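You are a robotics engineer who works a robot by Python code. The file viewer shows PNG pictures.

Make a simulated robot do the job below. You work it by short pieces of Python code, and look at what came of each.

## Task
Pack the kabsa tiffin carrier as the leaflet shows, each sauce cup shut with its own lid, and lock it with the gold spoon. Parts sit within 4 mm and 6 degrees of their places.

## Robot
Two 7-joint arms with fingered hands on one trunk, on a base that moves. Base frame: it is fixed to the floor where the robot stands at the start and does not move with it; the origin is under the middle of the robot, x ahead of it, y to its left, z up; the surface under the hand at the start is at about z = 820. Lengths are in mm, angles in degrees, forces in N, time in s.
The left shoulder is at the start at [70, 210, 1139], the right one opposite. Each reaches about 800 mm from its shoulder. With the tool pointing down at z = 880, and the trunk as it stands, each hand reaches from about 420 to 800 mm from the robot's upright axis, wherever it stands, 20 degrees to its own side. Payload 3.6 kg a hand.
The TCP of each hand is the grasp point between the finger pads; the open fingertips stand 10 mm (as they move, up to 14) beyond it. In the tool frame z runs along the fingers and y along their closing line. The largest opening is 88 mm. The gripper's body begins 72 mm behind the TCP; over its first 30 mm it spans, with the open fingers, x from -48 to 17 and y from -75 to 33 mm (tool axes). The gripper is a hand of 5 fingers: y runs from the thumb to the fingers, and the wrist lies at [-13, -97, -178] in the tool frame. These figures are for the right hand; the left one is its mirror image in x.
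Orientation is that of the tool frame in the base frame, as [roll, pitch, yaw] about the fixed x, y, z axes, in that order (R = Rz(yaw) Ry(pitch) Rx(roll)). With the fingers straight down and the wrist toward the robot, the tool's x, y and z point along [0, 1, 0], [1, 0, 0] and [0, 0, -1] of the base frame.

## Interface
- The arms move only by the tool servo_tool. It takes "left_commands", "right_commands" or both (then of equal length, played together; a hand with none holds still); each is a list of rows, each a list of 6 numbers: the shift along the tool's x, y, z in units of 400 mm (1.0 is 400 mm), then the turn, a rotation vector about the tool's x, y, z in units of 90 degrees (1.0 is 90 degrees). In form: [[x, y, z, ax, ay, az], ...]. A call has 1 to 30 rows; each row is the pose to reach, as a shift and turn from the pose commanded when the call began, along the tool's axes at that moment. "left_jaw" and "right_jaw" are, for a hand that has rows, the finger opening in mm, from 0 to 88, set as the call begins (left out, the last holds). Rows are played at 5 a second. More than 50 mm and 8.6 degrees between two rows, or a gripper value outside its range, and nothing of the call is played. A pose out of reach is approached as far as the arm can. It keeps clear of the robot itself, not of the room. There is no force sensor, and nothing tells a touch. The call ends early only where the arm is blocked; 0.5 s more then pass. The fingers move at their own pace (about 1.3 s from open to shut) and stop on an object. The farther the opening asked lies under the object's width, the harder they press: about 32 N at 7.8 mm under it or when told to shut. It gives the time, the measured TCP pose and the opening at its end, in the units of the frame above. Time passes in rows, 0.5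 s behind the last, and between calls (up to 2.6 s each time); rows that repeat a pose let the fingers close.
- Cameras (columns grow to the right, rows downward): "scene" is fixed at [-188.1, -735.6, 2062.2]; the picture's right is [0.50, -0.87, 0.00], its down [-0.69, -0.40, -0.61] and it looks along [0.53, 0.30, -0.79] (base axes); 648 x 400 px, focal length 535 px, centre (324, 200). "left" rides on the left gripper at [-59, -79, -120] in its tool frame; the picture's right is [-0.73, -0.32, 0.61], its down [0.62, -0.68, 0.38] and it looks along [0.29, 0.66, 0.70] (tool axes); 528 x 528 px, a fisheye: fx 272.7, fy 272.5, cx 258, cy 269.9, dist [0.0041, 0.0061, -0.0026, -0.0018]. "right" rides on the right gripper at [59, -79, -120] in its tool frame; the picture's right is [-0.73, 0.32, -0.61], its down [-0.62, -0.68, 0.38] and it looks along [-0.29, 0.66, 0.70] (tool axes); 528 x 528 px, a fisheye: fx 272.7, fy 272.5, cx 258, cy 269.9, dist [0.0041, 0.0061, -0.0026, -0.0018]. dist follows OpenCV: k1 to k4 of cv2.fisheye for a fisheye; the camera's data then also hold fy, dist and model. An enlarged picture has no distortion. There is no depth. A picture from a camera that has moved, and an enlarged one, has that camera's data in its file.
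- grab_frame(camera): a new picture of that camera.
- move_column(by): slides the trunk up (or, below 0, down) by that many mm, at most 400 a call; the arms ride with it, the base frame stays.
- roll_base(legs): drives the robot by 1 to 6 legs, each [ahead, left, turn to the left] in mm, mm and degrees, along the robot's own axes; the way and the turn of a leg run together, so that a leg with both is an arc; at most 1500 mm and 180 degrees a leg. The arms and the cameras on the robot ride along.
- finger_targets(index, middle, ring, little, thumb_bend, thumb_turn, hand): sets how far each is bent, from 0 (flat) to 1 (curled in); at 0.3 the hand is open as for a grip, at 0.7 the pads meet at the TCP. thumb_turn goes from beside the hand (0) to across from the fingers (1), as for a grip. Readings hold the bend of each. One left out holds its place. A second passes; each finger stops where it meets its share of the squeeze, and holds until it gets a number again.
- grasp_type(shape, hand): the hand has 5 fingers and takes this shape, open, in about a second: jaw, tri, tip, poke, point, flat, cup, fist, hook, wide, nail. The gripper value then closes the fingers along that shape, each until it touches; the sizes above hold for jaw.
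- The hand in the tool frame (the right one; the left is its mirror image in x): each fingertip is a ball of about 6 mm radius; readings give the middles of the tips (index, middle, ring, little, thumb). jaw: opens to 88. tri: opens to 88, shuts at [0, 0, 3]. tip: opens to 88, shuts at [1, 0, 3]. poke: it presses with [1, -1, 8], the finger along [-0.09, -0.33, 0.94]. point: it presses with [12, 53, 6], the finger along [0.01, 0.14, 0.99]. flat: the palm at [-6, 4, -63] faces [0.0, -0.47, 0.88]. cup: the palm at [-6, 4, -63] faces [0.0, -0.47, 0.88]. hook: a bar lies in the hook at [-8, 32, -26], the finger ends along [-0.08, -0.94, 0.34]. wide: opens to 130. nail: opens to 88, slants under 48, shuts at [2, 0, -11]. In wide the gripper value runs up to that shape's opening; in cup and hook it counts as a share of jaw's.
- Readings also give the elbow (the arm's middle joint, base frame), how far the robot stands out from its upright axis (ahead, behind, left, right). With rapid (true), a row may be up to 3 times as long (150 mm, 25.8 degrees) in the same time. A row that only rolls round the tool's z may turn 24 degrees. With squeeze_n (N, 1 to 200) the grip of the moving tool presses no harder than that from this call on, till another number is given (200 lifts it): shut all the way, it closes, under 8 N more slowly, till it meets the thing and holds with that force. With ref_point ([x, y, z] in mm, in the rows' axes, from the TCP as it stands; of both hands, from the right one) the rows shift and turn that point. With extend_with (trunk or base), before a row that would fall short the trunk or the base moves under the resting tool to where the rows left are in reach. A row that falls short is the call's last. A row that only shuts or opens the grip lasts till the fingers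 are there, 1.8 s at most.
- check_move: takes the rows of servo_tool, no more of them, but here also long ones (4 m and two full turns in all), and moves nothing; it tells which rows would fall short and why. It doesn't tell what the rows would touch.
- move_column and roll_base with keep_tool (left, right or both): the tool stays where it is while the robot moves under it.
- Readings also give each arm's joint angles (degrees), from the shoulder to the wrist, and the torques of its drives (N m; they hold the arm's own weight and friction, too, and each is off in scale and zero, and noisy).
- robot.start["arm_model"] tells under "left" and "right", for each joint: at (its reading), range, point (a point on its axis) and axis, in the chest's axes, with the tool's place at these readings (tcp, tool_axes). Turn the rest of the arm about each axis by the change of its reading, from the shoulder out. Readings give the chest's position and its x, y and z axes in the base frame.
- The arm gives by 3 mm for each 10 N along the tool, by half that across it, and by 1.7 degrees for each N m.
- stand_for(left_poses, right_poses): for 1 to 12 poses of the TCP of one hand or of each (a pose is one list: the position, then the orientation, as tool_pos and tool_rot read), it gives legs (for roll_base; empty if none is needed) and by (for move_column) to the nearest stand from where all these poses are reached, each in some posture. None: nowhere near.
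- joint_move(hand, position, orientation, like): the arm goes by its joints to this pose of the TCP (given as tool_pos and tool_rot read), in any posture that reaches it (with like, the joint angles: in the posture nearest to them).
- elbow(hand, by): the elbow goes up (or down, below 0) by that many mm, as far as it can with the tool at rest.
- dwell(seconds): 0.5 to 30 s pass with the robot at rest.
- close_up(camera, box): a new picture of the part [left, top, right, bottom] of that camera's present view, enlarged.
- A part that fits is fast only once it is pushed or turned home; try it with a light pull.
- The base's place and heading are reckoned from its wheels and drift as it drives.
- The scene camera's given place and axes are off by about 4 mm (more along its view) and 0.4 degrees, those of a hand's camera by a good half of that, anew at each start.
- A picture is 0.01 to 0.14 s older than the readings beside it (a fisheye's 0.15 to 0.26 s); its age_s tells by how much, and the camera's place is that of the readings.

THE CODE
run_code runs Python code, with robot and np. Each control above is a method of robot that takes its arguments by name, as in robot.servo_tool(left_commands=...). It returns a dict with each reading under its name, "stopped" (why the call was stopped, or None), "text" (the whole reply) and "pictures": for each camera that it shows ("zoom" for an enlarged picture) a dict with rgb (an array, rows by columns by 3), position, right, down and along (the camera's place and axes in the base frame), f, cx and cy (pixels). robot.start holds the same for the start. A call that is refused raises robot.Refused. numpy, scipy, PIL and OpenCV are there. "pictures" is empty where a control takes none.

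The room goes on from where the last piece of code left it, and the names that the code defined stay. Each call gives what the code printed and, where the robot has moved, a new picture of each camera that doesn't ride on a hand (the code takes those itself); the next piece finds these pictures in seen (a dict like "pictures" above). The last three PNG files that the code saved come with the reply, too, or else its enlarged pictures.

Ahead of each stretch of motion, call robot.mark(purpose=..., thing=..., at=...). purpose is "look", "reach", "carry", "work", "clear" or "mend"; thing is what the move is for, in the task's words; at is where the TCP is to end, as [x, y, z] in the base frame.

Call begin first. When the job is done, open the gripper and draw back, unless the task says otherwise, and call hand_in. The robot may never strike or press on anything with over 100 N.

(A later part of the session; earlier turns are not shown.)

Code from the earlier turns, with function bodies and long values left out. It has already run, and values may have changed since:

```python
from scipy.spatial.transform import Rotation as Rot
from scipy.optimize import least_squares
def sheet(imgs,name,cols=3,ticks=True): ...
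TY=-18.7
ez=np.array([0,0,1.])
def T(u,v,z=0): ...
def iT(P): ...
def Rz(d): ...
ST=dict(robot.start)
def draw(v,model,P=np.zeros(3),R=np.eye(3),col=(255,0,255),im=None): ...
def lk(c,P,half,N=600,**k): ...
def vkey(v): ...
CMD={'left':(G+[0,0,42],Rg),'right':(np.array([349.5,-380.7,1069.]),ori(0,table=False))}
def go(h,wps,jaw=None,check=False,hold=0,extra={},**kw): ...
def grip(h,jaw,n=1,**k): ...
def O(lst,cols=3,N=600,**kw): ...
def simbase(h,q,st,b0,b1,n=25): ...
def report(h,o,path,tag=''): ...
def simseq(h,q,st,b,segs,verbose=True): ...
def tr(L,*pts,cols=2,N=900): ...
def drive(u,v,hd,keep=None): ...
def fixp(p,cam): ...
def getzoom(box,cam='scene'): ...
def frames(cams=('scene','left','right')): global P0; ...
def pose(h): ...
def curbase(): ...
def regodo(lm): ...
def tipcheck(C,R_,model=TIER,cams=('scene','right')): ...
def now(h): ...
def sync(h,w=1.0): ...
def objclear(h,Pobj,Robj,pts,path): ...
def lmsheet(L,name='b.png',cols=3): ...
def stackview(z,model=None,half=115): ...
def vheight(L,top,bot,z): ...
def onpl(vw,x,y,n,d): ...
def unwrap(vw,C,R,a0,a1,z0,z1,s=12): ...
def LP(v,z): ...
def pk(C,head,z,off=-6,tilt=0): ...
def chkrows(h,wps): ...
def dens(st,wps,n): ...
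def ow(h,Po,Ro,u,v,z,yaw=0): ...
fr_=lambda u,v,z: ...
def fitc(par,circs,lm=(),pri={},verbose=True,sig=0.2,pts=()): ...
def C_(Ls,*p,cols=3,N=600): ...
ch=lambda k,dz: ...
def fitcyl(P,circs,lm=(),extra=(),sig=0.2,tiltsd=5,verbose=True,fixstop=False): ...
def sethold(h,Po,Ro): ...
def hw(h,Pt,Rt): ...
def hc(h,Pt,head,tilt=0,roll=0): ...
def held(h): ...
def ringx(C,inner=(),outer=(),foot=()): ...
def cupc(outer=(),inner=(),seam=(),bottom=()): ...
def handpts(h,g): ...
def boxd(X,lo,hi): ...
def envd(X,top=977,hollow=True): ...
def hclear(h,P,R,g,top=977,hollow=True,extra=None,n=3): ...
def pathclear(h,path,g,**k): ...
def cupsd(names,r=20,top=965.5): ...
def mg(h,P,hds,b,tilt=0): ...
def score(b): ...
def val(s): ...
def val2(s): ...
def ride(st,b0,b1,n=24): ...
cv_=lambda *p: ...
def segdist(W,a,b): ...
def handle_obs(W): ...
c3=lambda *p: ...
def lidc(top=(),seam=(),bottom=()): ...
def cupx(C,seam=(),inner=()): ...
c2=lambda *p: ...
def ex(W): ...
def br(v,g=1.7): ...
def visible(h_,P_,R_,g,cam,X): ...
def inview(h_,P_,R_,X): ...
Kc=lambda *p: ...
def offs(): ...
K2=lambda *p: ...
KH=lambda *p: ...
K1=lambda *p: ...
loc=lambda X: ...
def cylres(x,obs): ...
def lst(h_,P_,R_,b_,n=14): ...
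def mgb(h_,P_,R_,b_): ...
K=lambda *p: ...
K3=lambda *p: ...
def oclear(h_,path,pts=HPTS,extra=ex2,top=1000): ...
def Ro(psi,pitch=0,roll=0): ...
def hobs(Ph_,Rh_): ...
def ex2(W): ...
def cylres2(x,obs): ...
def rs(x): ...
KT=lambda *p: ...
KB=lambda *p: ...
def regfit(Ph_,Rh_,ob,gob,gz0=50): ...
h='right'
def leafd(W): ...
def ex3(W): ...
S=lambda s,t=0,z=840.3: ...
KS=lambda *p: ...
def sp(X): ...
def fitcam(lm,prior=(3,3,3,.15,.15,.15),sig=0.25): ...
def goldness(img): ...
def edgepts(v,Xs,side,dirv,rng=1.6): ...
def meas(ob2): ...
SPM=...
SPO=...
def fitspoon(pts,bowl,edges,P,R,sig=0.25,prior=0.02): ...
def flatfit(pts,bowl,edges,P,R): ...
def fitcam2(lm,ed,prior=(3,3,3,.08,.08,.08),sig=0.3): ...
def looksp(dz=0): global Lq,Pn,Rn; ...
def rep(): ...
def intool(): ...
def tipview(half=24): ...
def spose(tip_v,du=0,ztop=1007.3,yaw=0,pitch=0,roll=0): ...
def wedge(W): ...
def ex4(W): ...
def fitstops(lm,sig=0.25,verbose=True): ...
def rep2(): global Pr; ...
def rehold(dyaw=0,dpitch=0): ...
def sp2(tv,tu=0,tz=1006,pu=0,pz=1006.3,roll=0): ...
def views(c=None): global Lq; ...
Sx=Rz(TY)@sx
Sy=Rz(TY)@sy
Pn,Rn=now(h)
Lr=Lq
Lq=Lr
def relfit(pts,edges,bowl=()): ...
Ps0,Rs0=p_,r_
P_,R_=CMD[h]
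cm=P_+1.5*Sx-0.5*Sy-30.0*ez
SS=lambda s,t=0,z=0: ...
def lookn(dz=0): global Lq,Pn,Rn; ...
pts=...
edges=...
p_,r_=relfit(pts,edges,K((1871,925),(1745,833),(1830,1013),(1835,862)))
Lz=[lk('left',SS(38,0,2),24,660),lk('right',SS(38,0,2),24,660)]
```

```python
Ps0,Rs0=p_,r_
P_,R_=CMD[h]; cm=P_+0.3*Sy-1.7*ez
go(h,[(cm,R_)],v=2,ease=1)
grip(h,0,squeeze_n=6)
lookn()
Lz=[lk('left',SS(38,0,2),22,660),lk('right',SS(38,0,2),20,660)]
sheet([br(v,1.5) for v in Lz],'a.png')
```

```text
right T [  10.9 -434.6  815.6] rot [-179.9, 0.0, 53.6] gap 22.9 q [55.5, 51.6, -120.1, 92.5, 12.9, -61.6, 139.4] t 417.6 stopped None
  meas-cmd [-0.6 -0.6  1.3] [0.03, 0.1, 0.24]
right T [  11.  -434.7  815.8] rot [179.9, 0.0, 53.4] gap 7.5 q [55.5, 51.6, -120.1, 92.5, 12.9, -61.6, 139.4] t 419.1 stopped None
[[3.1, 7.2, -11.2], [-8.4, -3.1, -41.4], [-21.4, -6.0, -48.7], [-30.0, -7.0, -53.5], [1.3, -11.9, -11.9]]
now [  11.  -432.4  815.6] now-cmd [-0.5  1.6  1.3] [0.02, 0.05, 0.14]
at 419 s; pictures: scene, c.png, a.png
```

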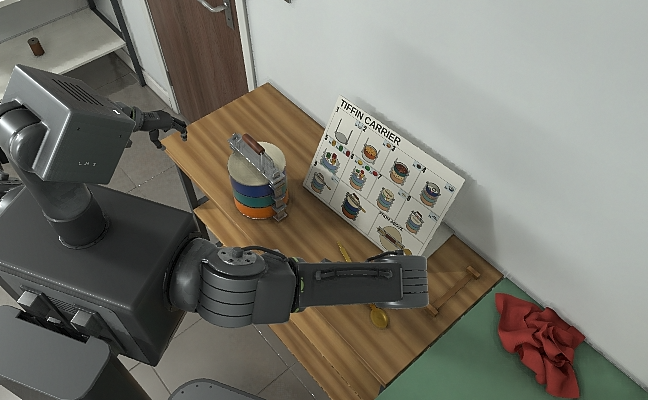

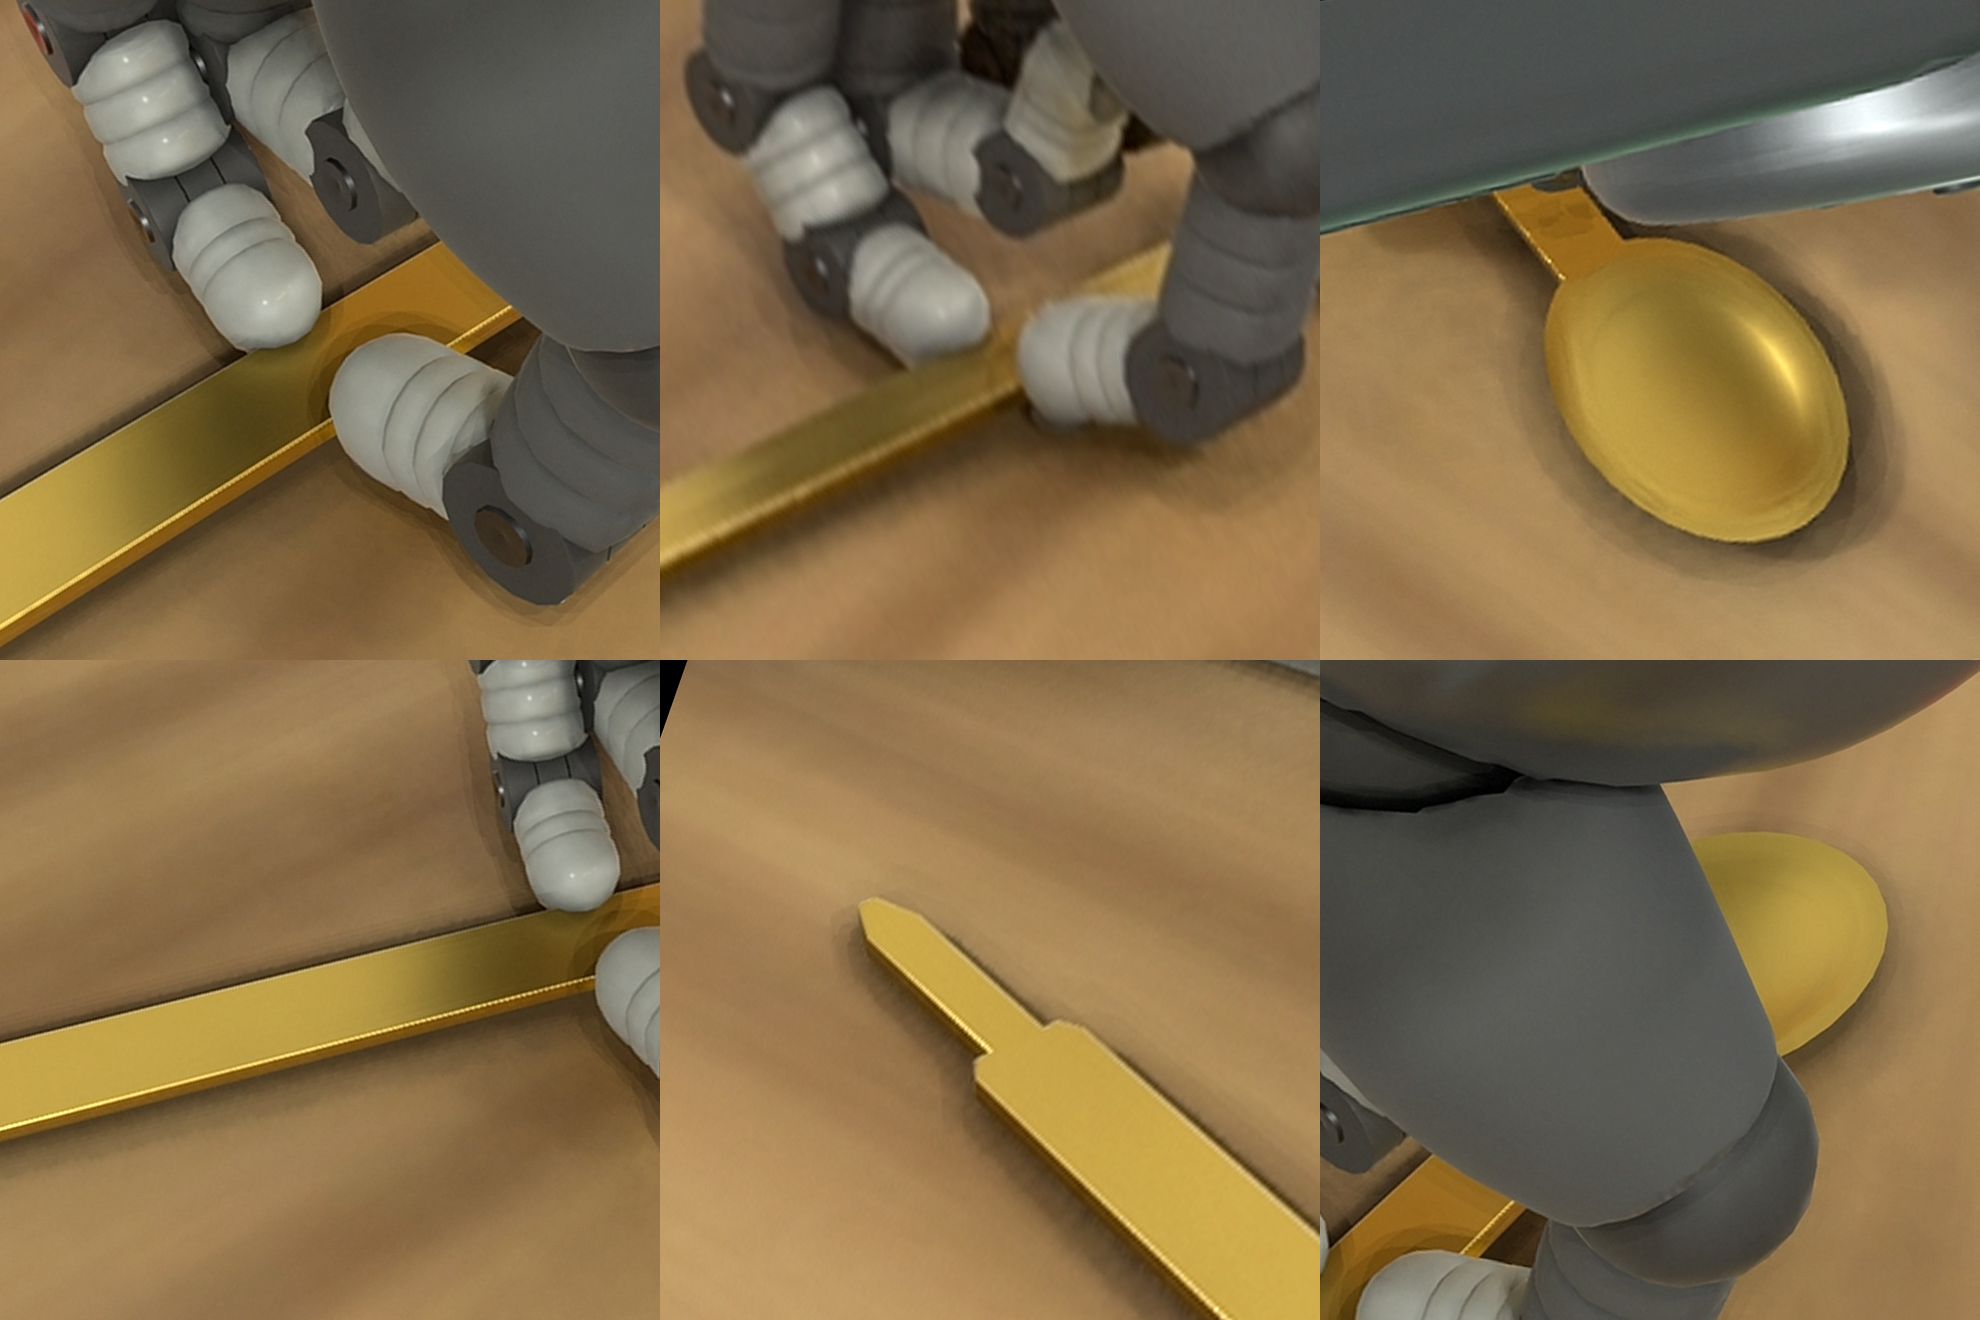

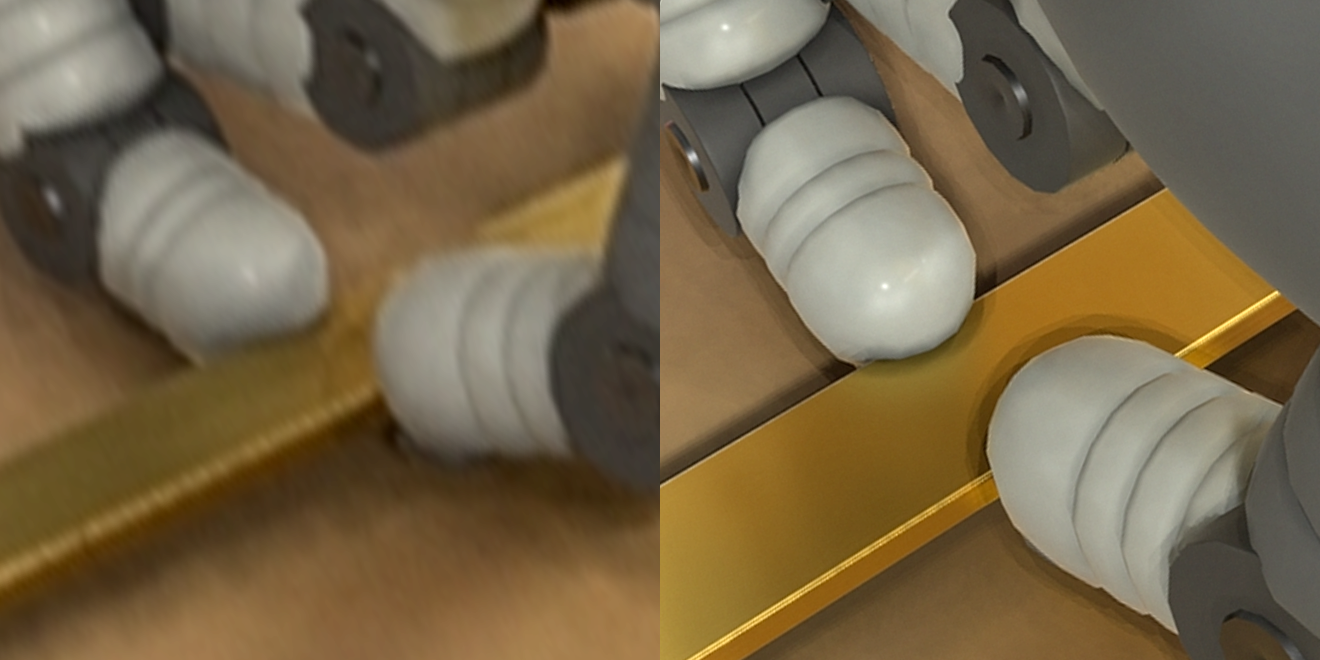

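```python
P_,R_=CMD[h]
robot.mark(purpose='carry',thing='gold spoon',at=(P_+ez*10).round().tolist())
go(h,[(P_+ez*10,R_)],v=5,ease=1.2,hold=1); print(ST['right_fingertips'])
lookn(10)
Lz=[lk('left',SS(38,0,12),22,660),lk('right',SS(38,0,12),20,660),lk('left',SS(208,0,3),34,660)]
sheet([br(v,1.5) for v in Lz],'a.png')
```

```text
right T [  10.5 -433.2  826.8] rot [-179.9, 0.1, 53.6] gap 4.8 q [56.5, 53.1, -119.7, 95.0, 13.2, -62.8, 138.5] t 420.4 stopped None
  meas-cmd [-1.   0.7  2.5] [-0.06, 0.13, 0.24]
[[3.3, 6.8, -10.7], [-8.2, -1.7, -48.3], [-21.1, -4.2, -53.8], [-30.9, -5.5, -58.2], [1.5, -11.9, -11.0]]
now [   9.9 -433.8  826.8] now-cmd [-1.6  0.2  2.5] [-0.0, 0.04, 0.27]
at 420 s; pictures: scene, c.png, a.png
```

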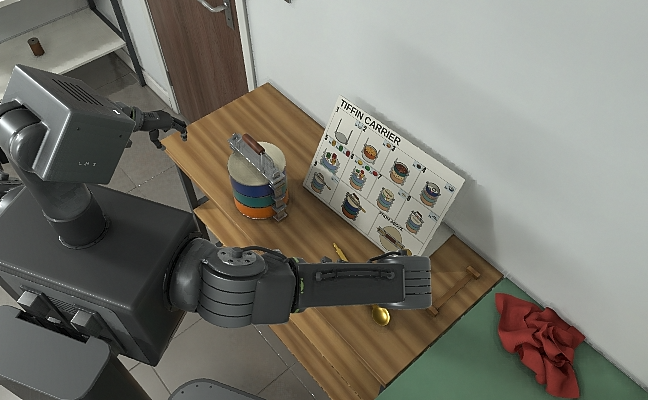

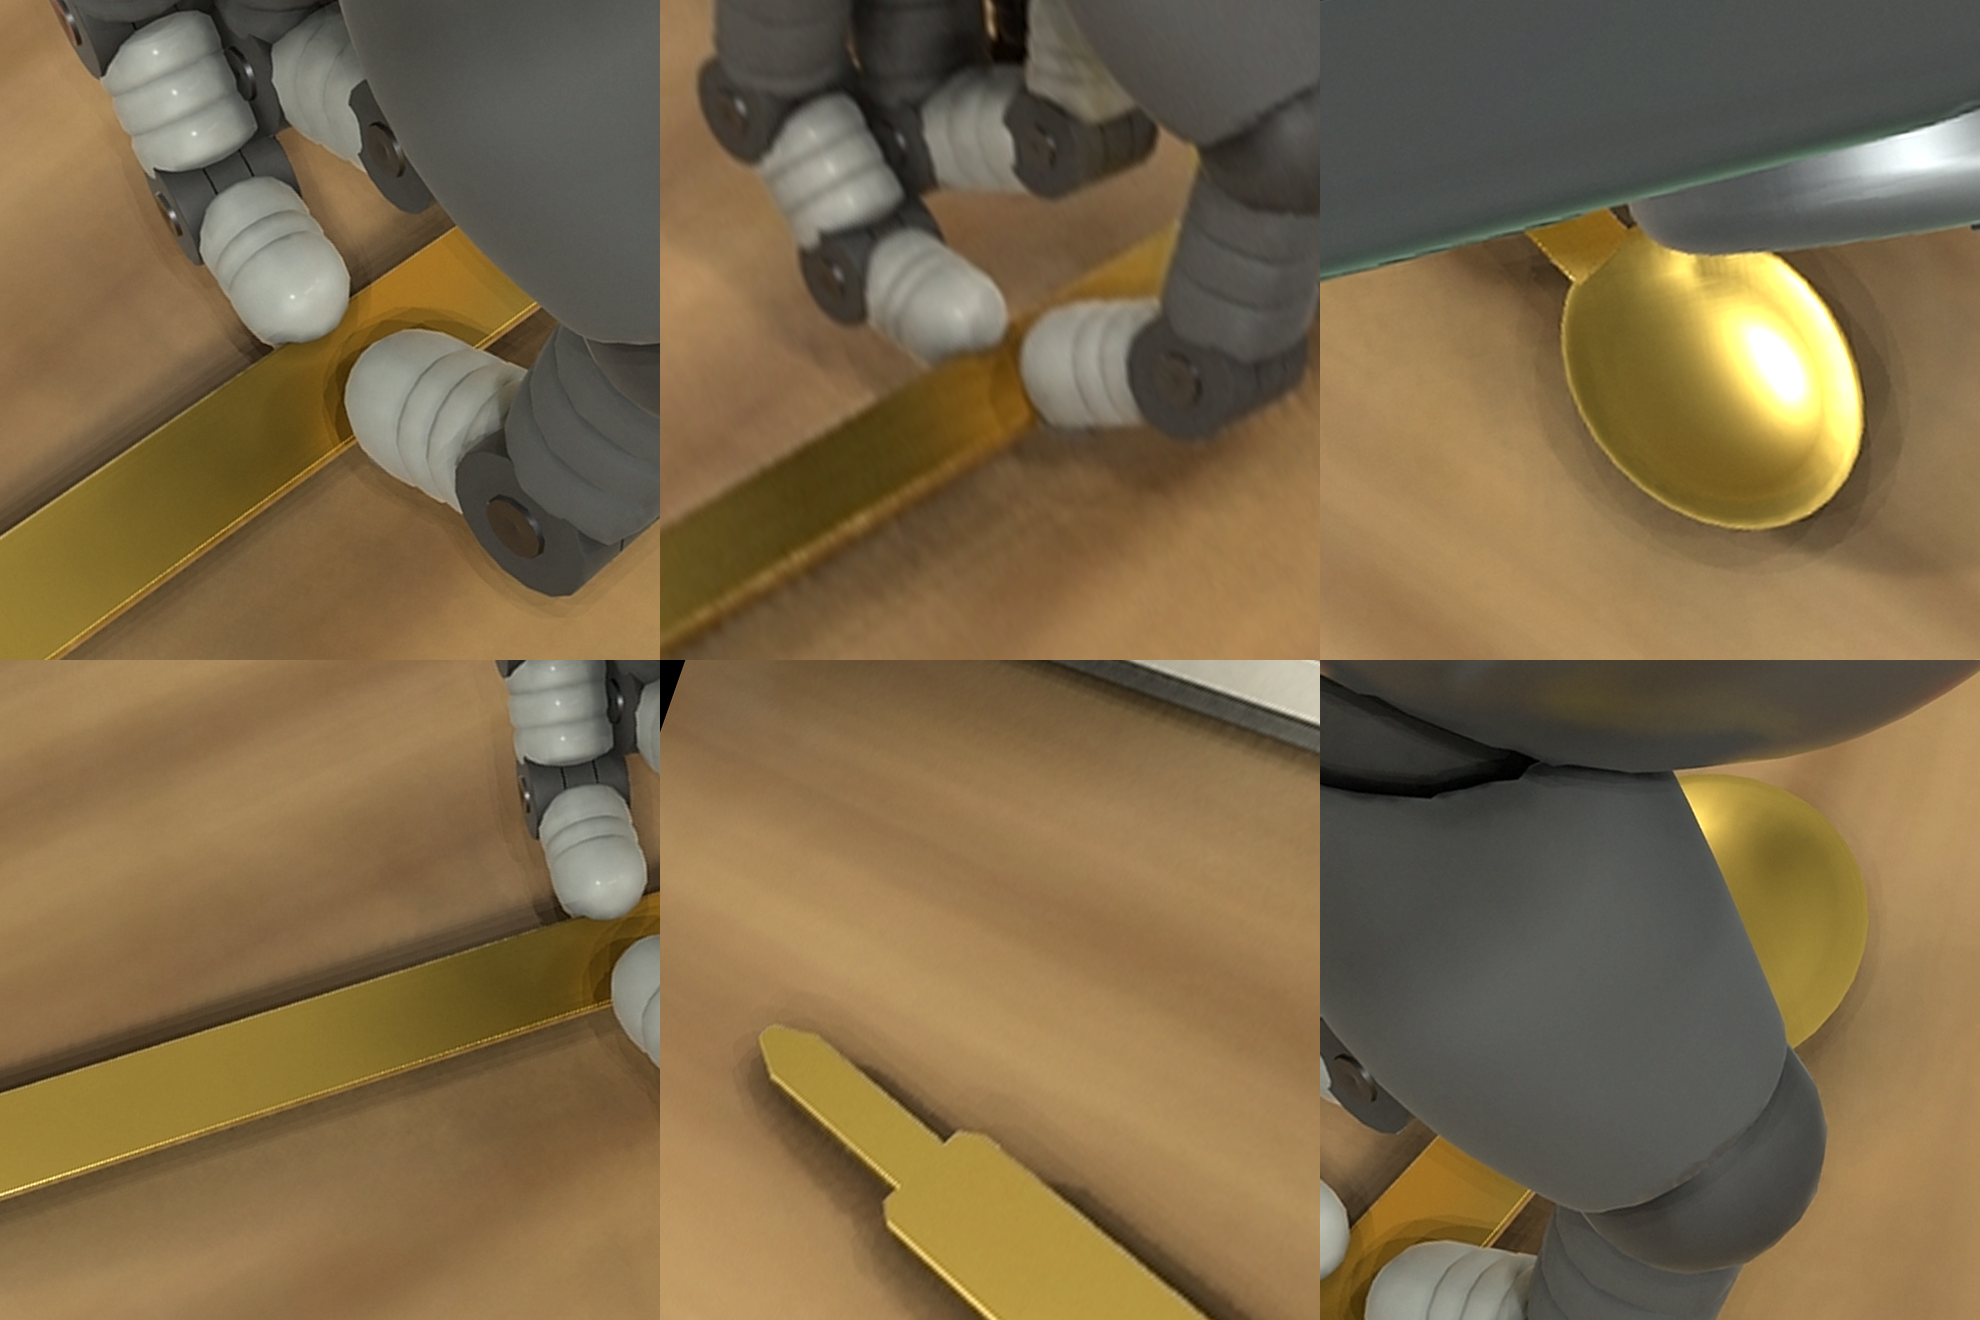

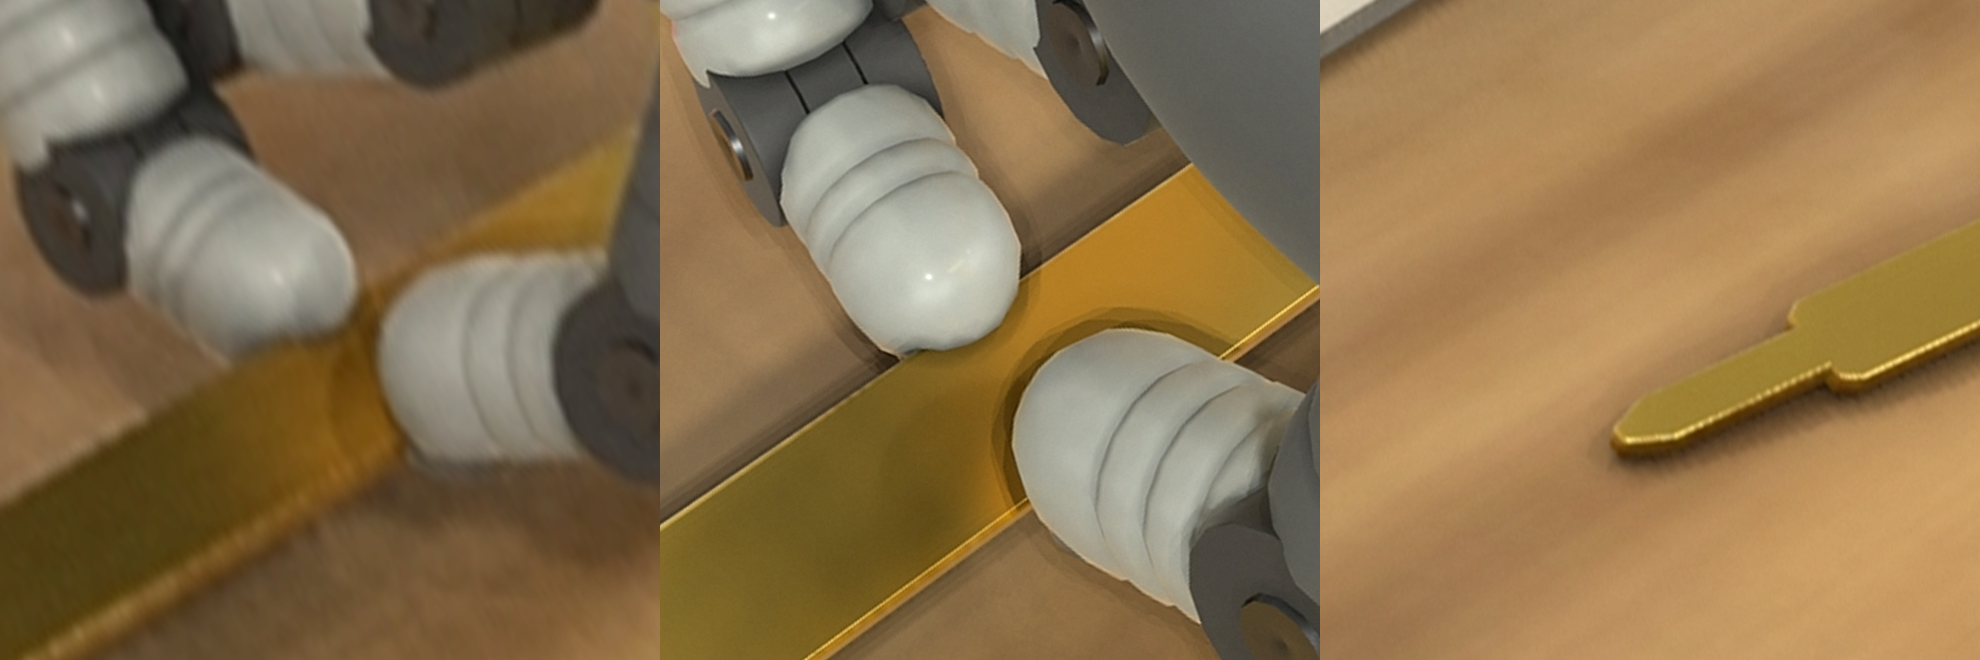

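```python
KZ=lambda *p:C_(Lz,*p,N=660)
pts=O(Lq,N=660,tip=[(766,1028)],sL=[(885,1197)],sR=[(961,1131)],cL=[(888,1218)],cR=[(986,1135)],bL=[(900,1188)],bR=[(944,1142)])+[((1.0,5.8,0),K((1575,284))[0])]
bowl=K((1562,350),(1640,492),(1760,529),(1863,420),(1820,305),(1869,915),(1730,773),(1835,822),(1825,1015))
edges=[((-5.8,-0.1),o) for o in K((0,535),(270,349),(455,226),(0,1091),(555,918))]+[((5.8,0),o) for o in K((48,657),(352,436),(0,1194),(610,1000))]
Ps,Rs=fitspoon(pts,bowl,edges,SS(0,0,12),Rs0@Rot.from_euler('x',-18,degrees=True).as_matrix())
print('tips in spoon',[(Rs.T@(Pn+Rn@f-Ps)).round(1).tolist() for f in np.array(ST['right_fingertips'])[[0,4]]]); intool()
sheet([draw(v,SPO,Ps,Rs,im=br(v,1.35)) for v in Lq],'c.png')
```

```text
neck [  -1.2 -470.   838.9] tip [  52.4 -252.7  826.9] roll,pitch,yaw [-17.    3.1  76.1] sd [0.1 0.2 0.2 0.7 0.9 0.1] 
 res [-0.2, -0.0, -0.2, 0.2, 0.1, 0.0, -0.2, 0.4, 0.2, -0.0, -0.2, -0.1, 0.3, 0.2, -1.2, 0.5, 0.2, -0.5, -0.7, -0.0, 0.1, 0.1, 0.3, 0.3, 0.5, 0.4, 0.3, 0.6, 0.2, -0.1, 0.2, 0.3, 0.1, 0.3]
tips in spoon [[40.7, -9.0, -2.0], [40.1, 8.9, 3.8]]
in tool neck [-37.9   0.4 -12.2] tip [185.5 -14.7  -0.2] rpy [-17.1   3.1   3.9]
at 420 s; pictures: c.png
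```

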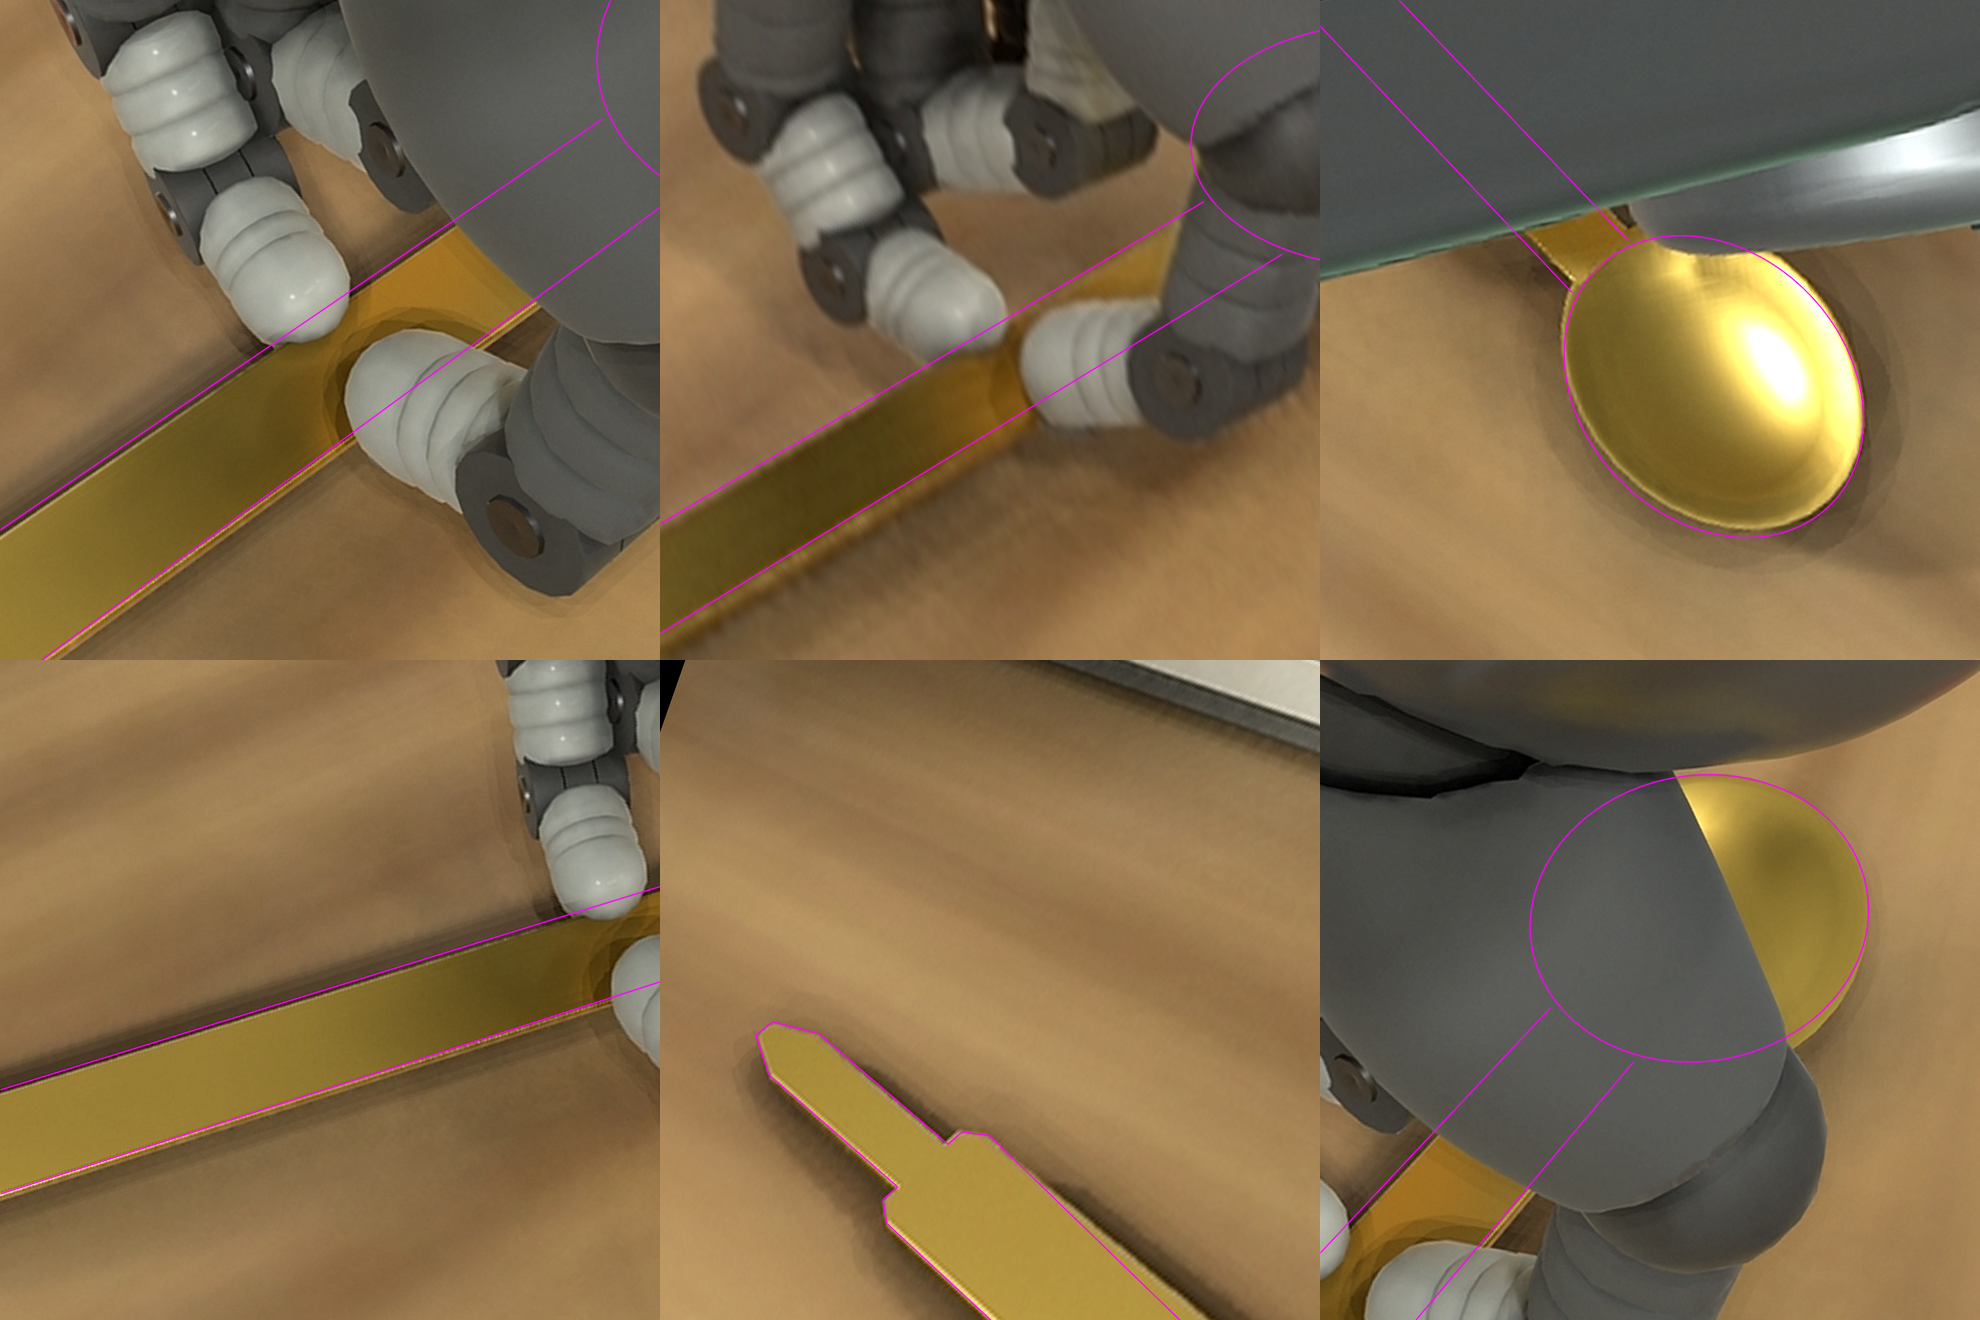

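```python
P_,R_=CMD[h]
robot.mark(purpose='mend',thing='gold spoon',at=(P_-ez*8.5).round().tolist())
go(h,[(P_-ez*8.4,R_)],v=5,ease=1)
P_,R_=CMD[h]; SY=76.0
sx=np.array([np.cos(np.radians(SY)),np.sin(np.radians(SY)),0]); sy=np.array([-sx[1],sx[0],0]); Sx=Rz(TY)@sx; Sy=Rz(TY)@sy
go(h,[(P_+4*Sx+2.0*Sy,Rz(3.8)@R_)],jaw=20,v=2,w=1.6,ease=2); print(ST['right_fingertips'])
Ps0=T(-1.0,-469.5,827); Rs0=Rz(4)@Rs0
lookn()
```

```text
right T [  12.1 -435.7  819.3] rot [179.9, 0.0, 53.4] gap 5.0 q [55.4, 52.2, -119.5, 93.0, 12.8, -61.8, 138.9] t 421.4 stopped None
  meas-cmd [ 0.6 -1.7  3.4] [-0.03, -0.1, 0.04]
right T [  10.3 -430.9  818. ] rot [-180.0, 0.3, 57.1] gap 21.1 q [55.5, 52.2, -120.0, 93.4, 10.9, -60.8, 137.3] t 422.9 stopped None
  meas-cmd [-0.3 -1.3  2.1] [-0.29, 0.07, -0.06]
[[2.1, 16.1, -11.5], [-7.9, -2.8, -39.5], [-20.8, -6.1, -48.3], [-30.9, -6.9, -52.1], [1.0, -17.5, -11.5]]
now [   9.4 -429.8  817.4] now-cmd [-1.2 -0.2  1.5] [-0.2, 0.14, -0.09]
at 423 s; pictures: scene, c.png
```

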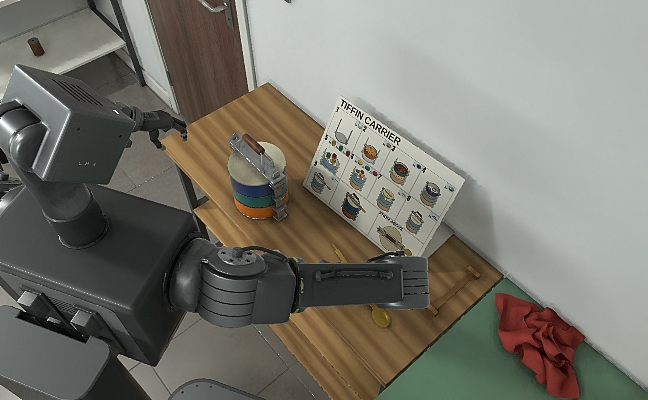

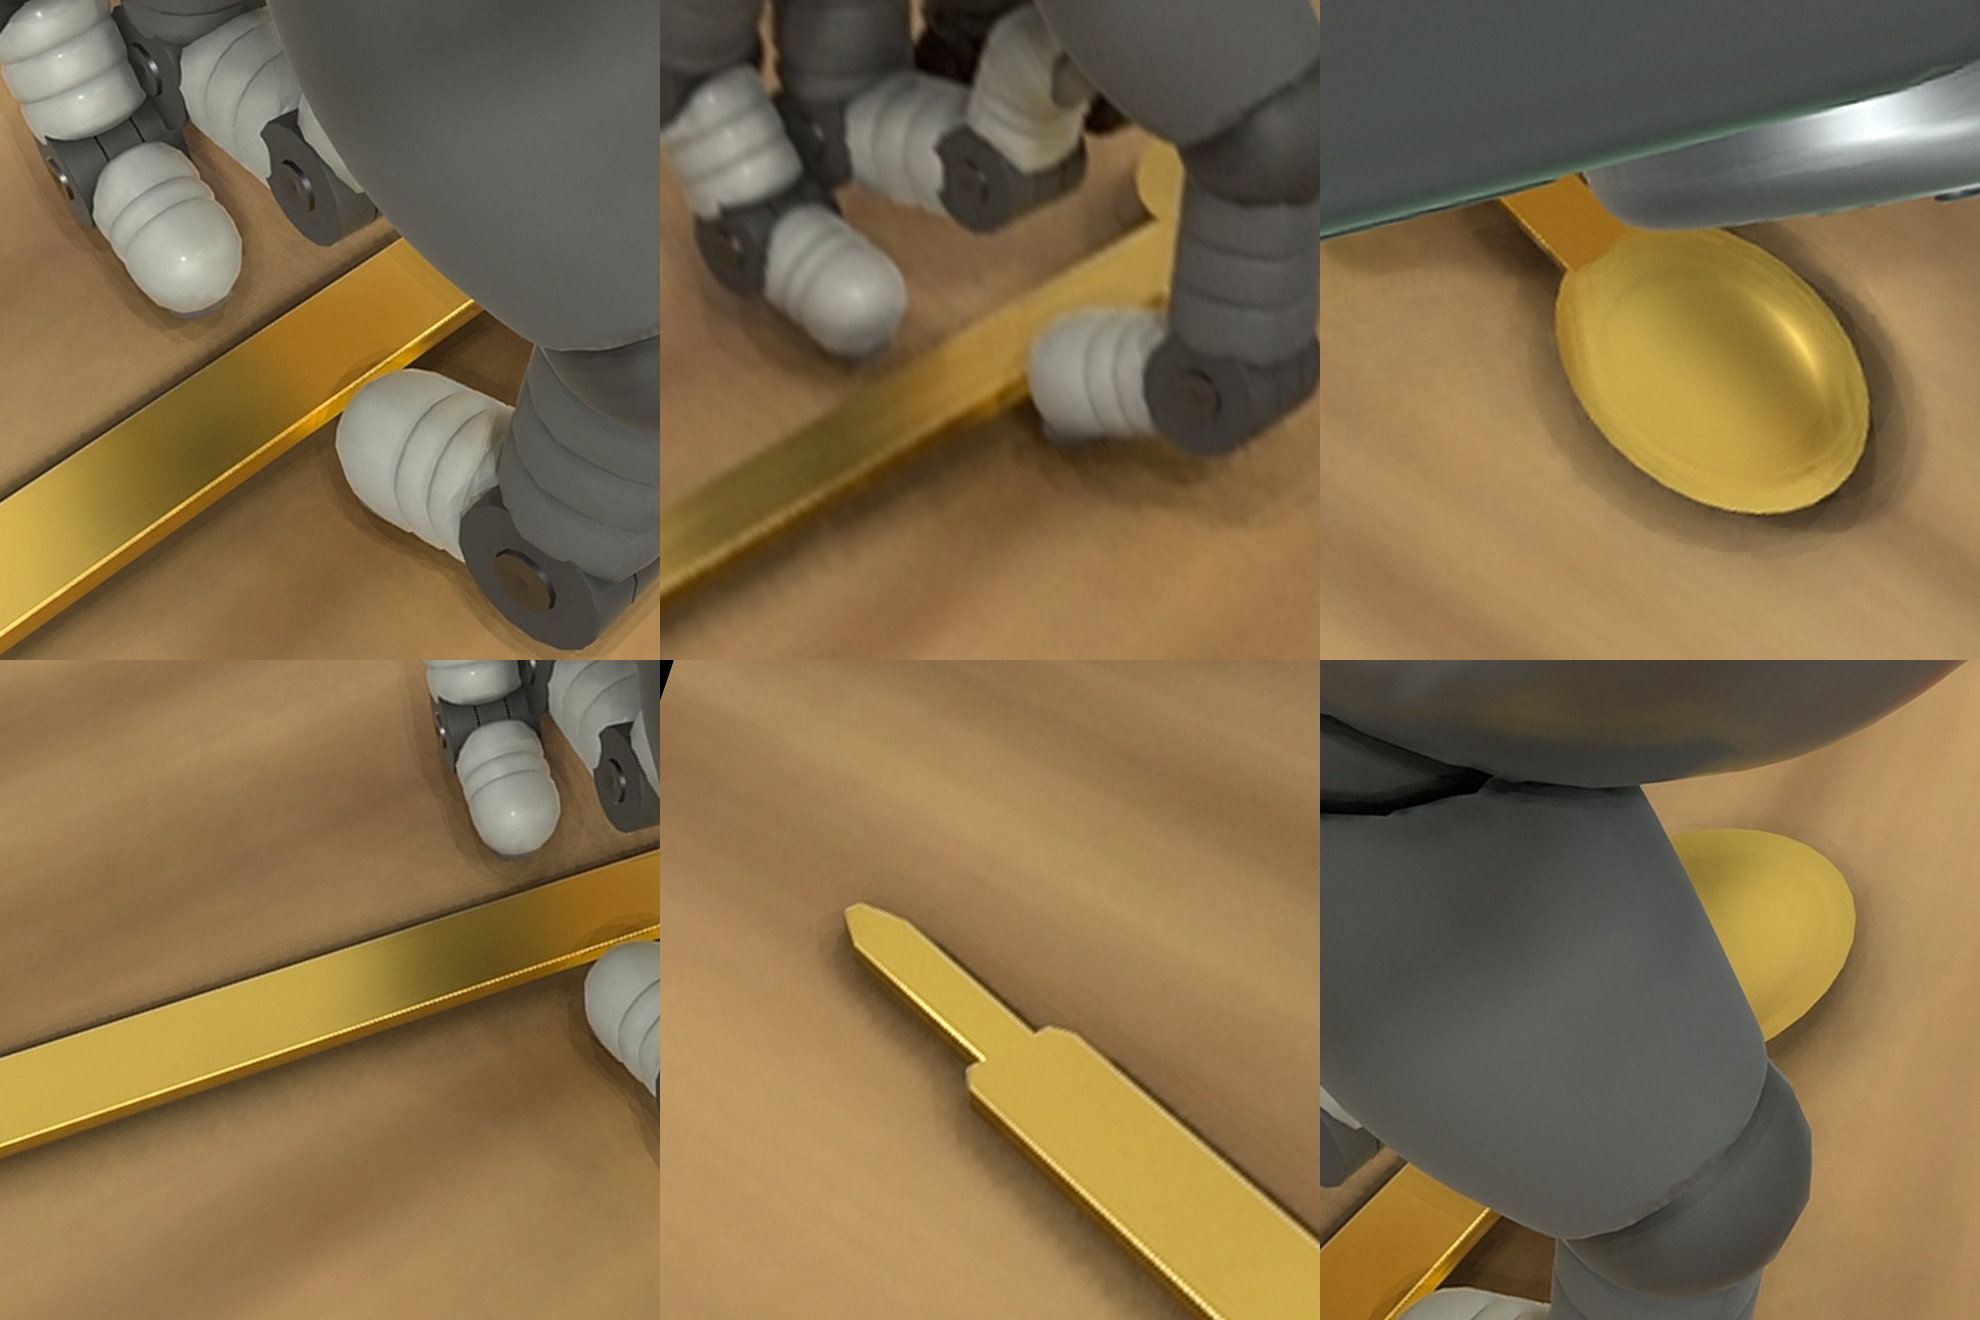

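```python
pts=O(Lq,N=660,tip=[(853,907)],sL=[(969,1067)],sR=[(1052,1027)],cL=[(971,1091)],cR=[(1076,1033)],bL=[(986,1058)],bR=[(1037,1033)])
edges=[((-5.8,-0.1),o) for o in K((0,500),(402,239),(0,1056),(659,850))]+[((5.8,-2.4),o) for o in K((0,655),(335,415),(0,1158),(598,958))]
p_,r_=relfit(pts,edges,K((1856,915),(1735,828),(1815,1005),(1820,855)))
print(iT(p_),Rot.from_matrix(Rz(-TY)@r_).as_euler('xyz',degrees=True))
```

```text
shift [1.2 0.8 0.2] 1.17 res [0.3, 0.1, -0.1, 0.0, -0.1, -0.0, 0.0, -0.3, 0.1, 0.1, -0.2, 0.1, -0.1, 0.1, -0.2, 0.2, -0.1, -0.1, -0.1, 0.2, -0.2, 0.2, 0.1, 0.0, 0.1, 0.0]
TCP in spoon [40.1 -0.4 -8.9] tips [[41.6, -16.4, 2.8], [41.4, 17.2, 2.4]] yaw [-0.7 -0.9 -1.4]
[   0.2 -468.7  827.2] [ 0.8  1.1 77.1]
at 423 s; pictures: none, as the robot has not moved
```

```python
Ps0,Rs0=p_,r_
robot.mark(purpose='reach',thing='gold spoon',at=CMD[h][0].round().tolist())
grip(h,0,n=2,squeeze_n=10)
lookn()
Lz=[lk('left',SS(41,0,2),22,660),lk('right',SS(41,0,2),20,660)]
sheet([br(v,1.5) for v in Lz],'a.png')
```

```text
right T [  10.3 -430.6  818.6] rot [180.0, 0.3, 57.1] gap 5.8 q [55.5, 52.3, -120.0, 93.5, 11.0, -60.9, 137.3] t 424.8 stopped None
[[5.4, 8.6, -10.7], [-6.7, -3.6, -46.2], [-20.6, -5.8, -51.3], [-29.7, -6.9, -56.1], [2.7, -12.3, -10.3]]
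now [   9.5 -428.9  818.6] now-cmd [-1.   0.7  2.7] [-0.19, 0.06, -0.19]
at 425 s; pictures: scene, c.png, a.png
```

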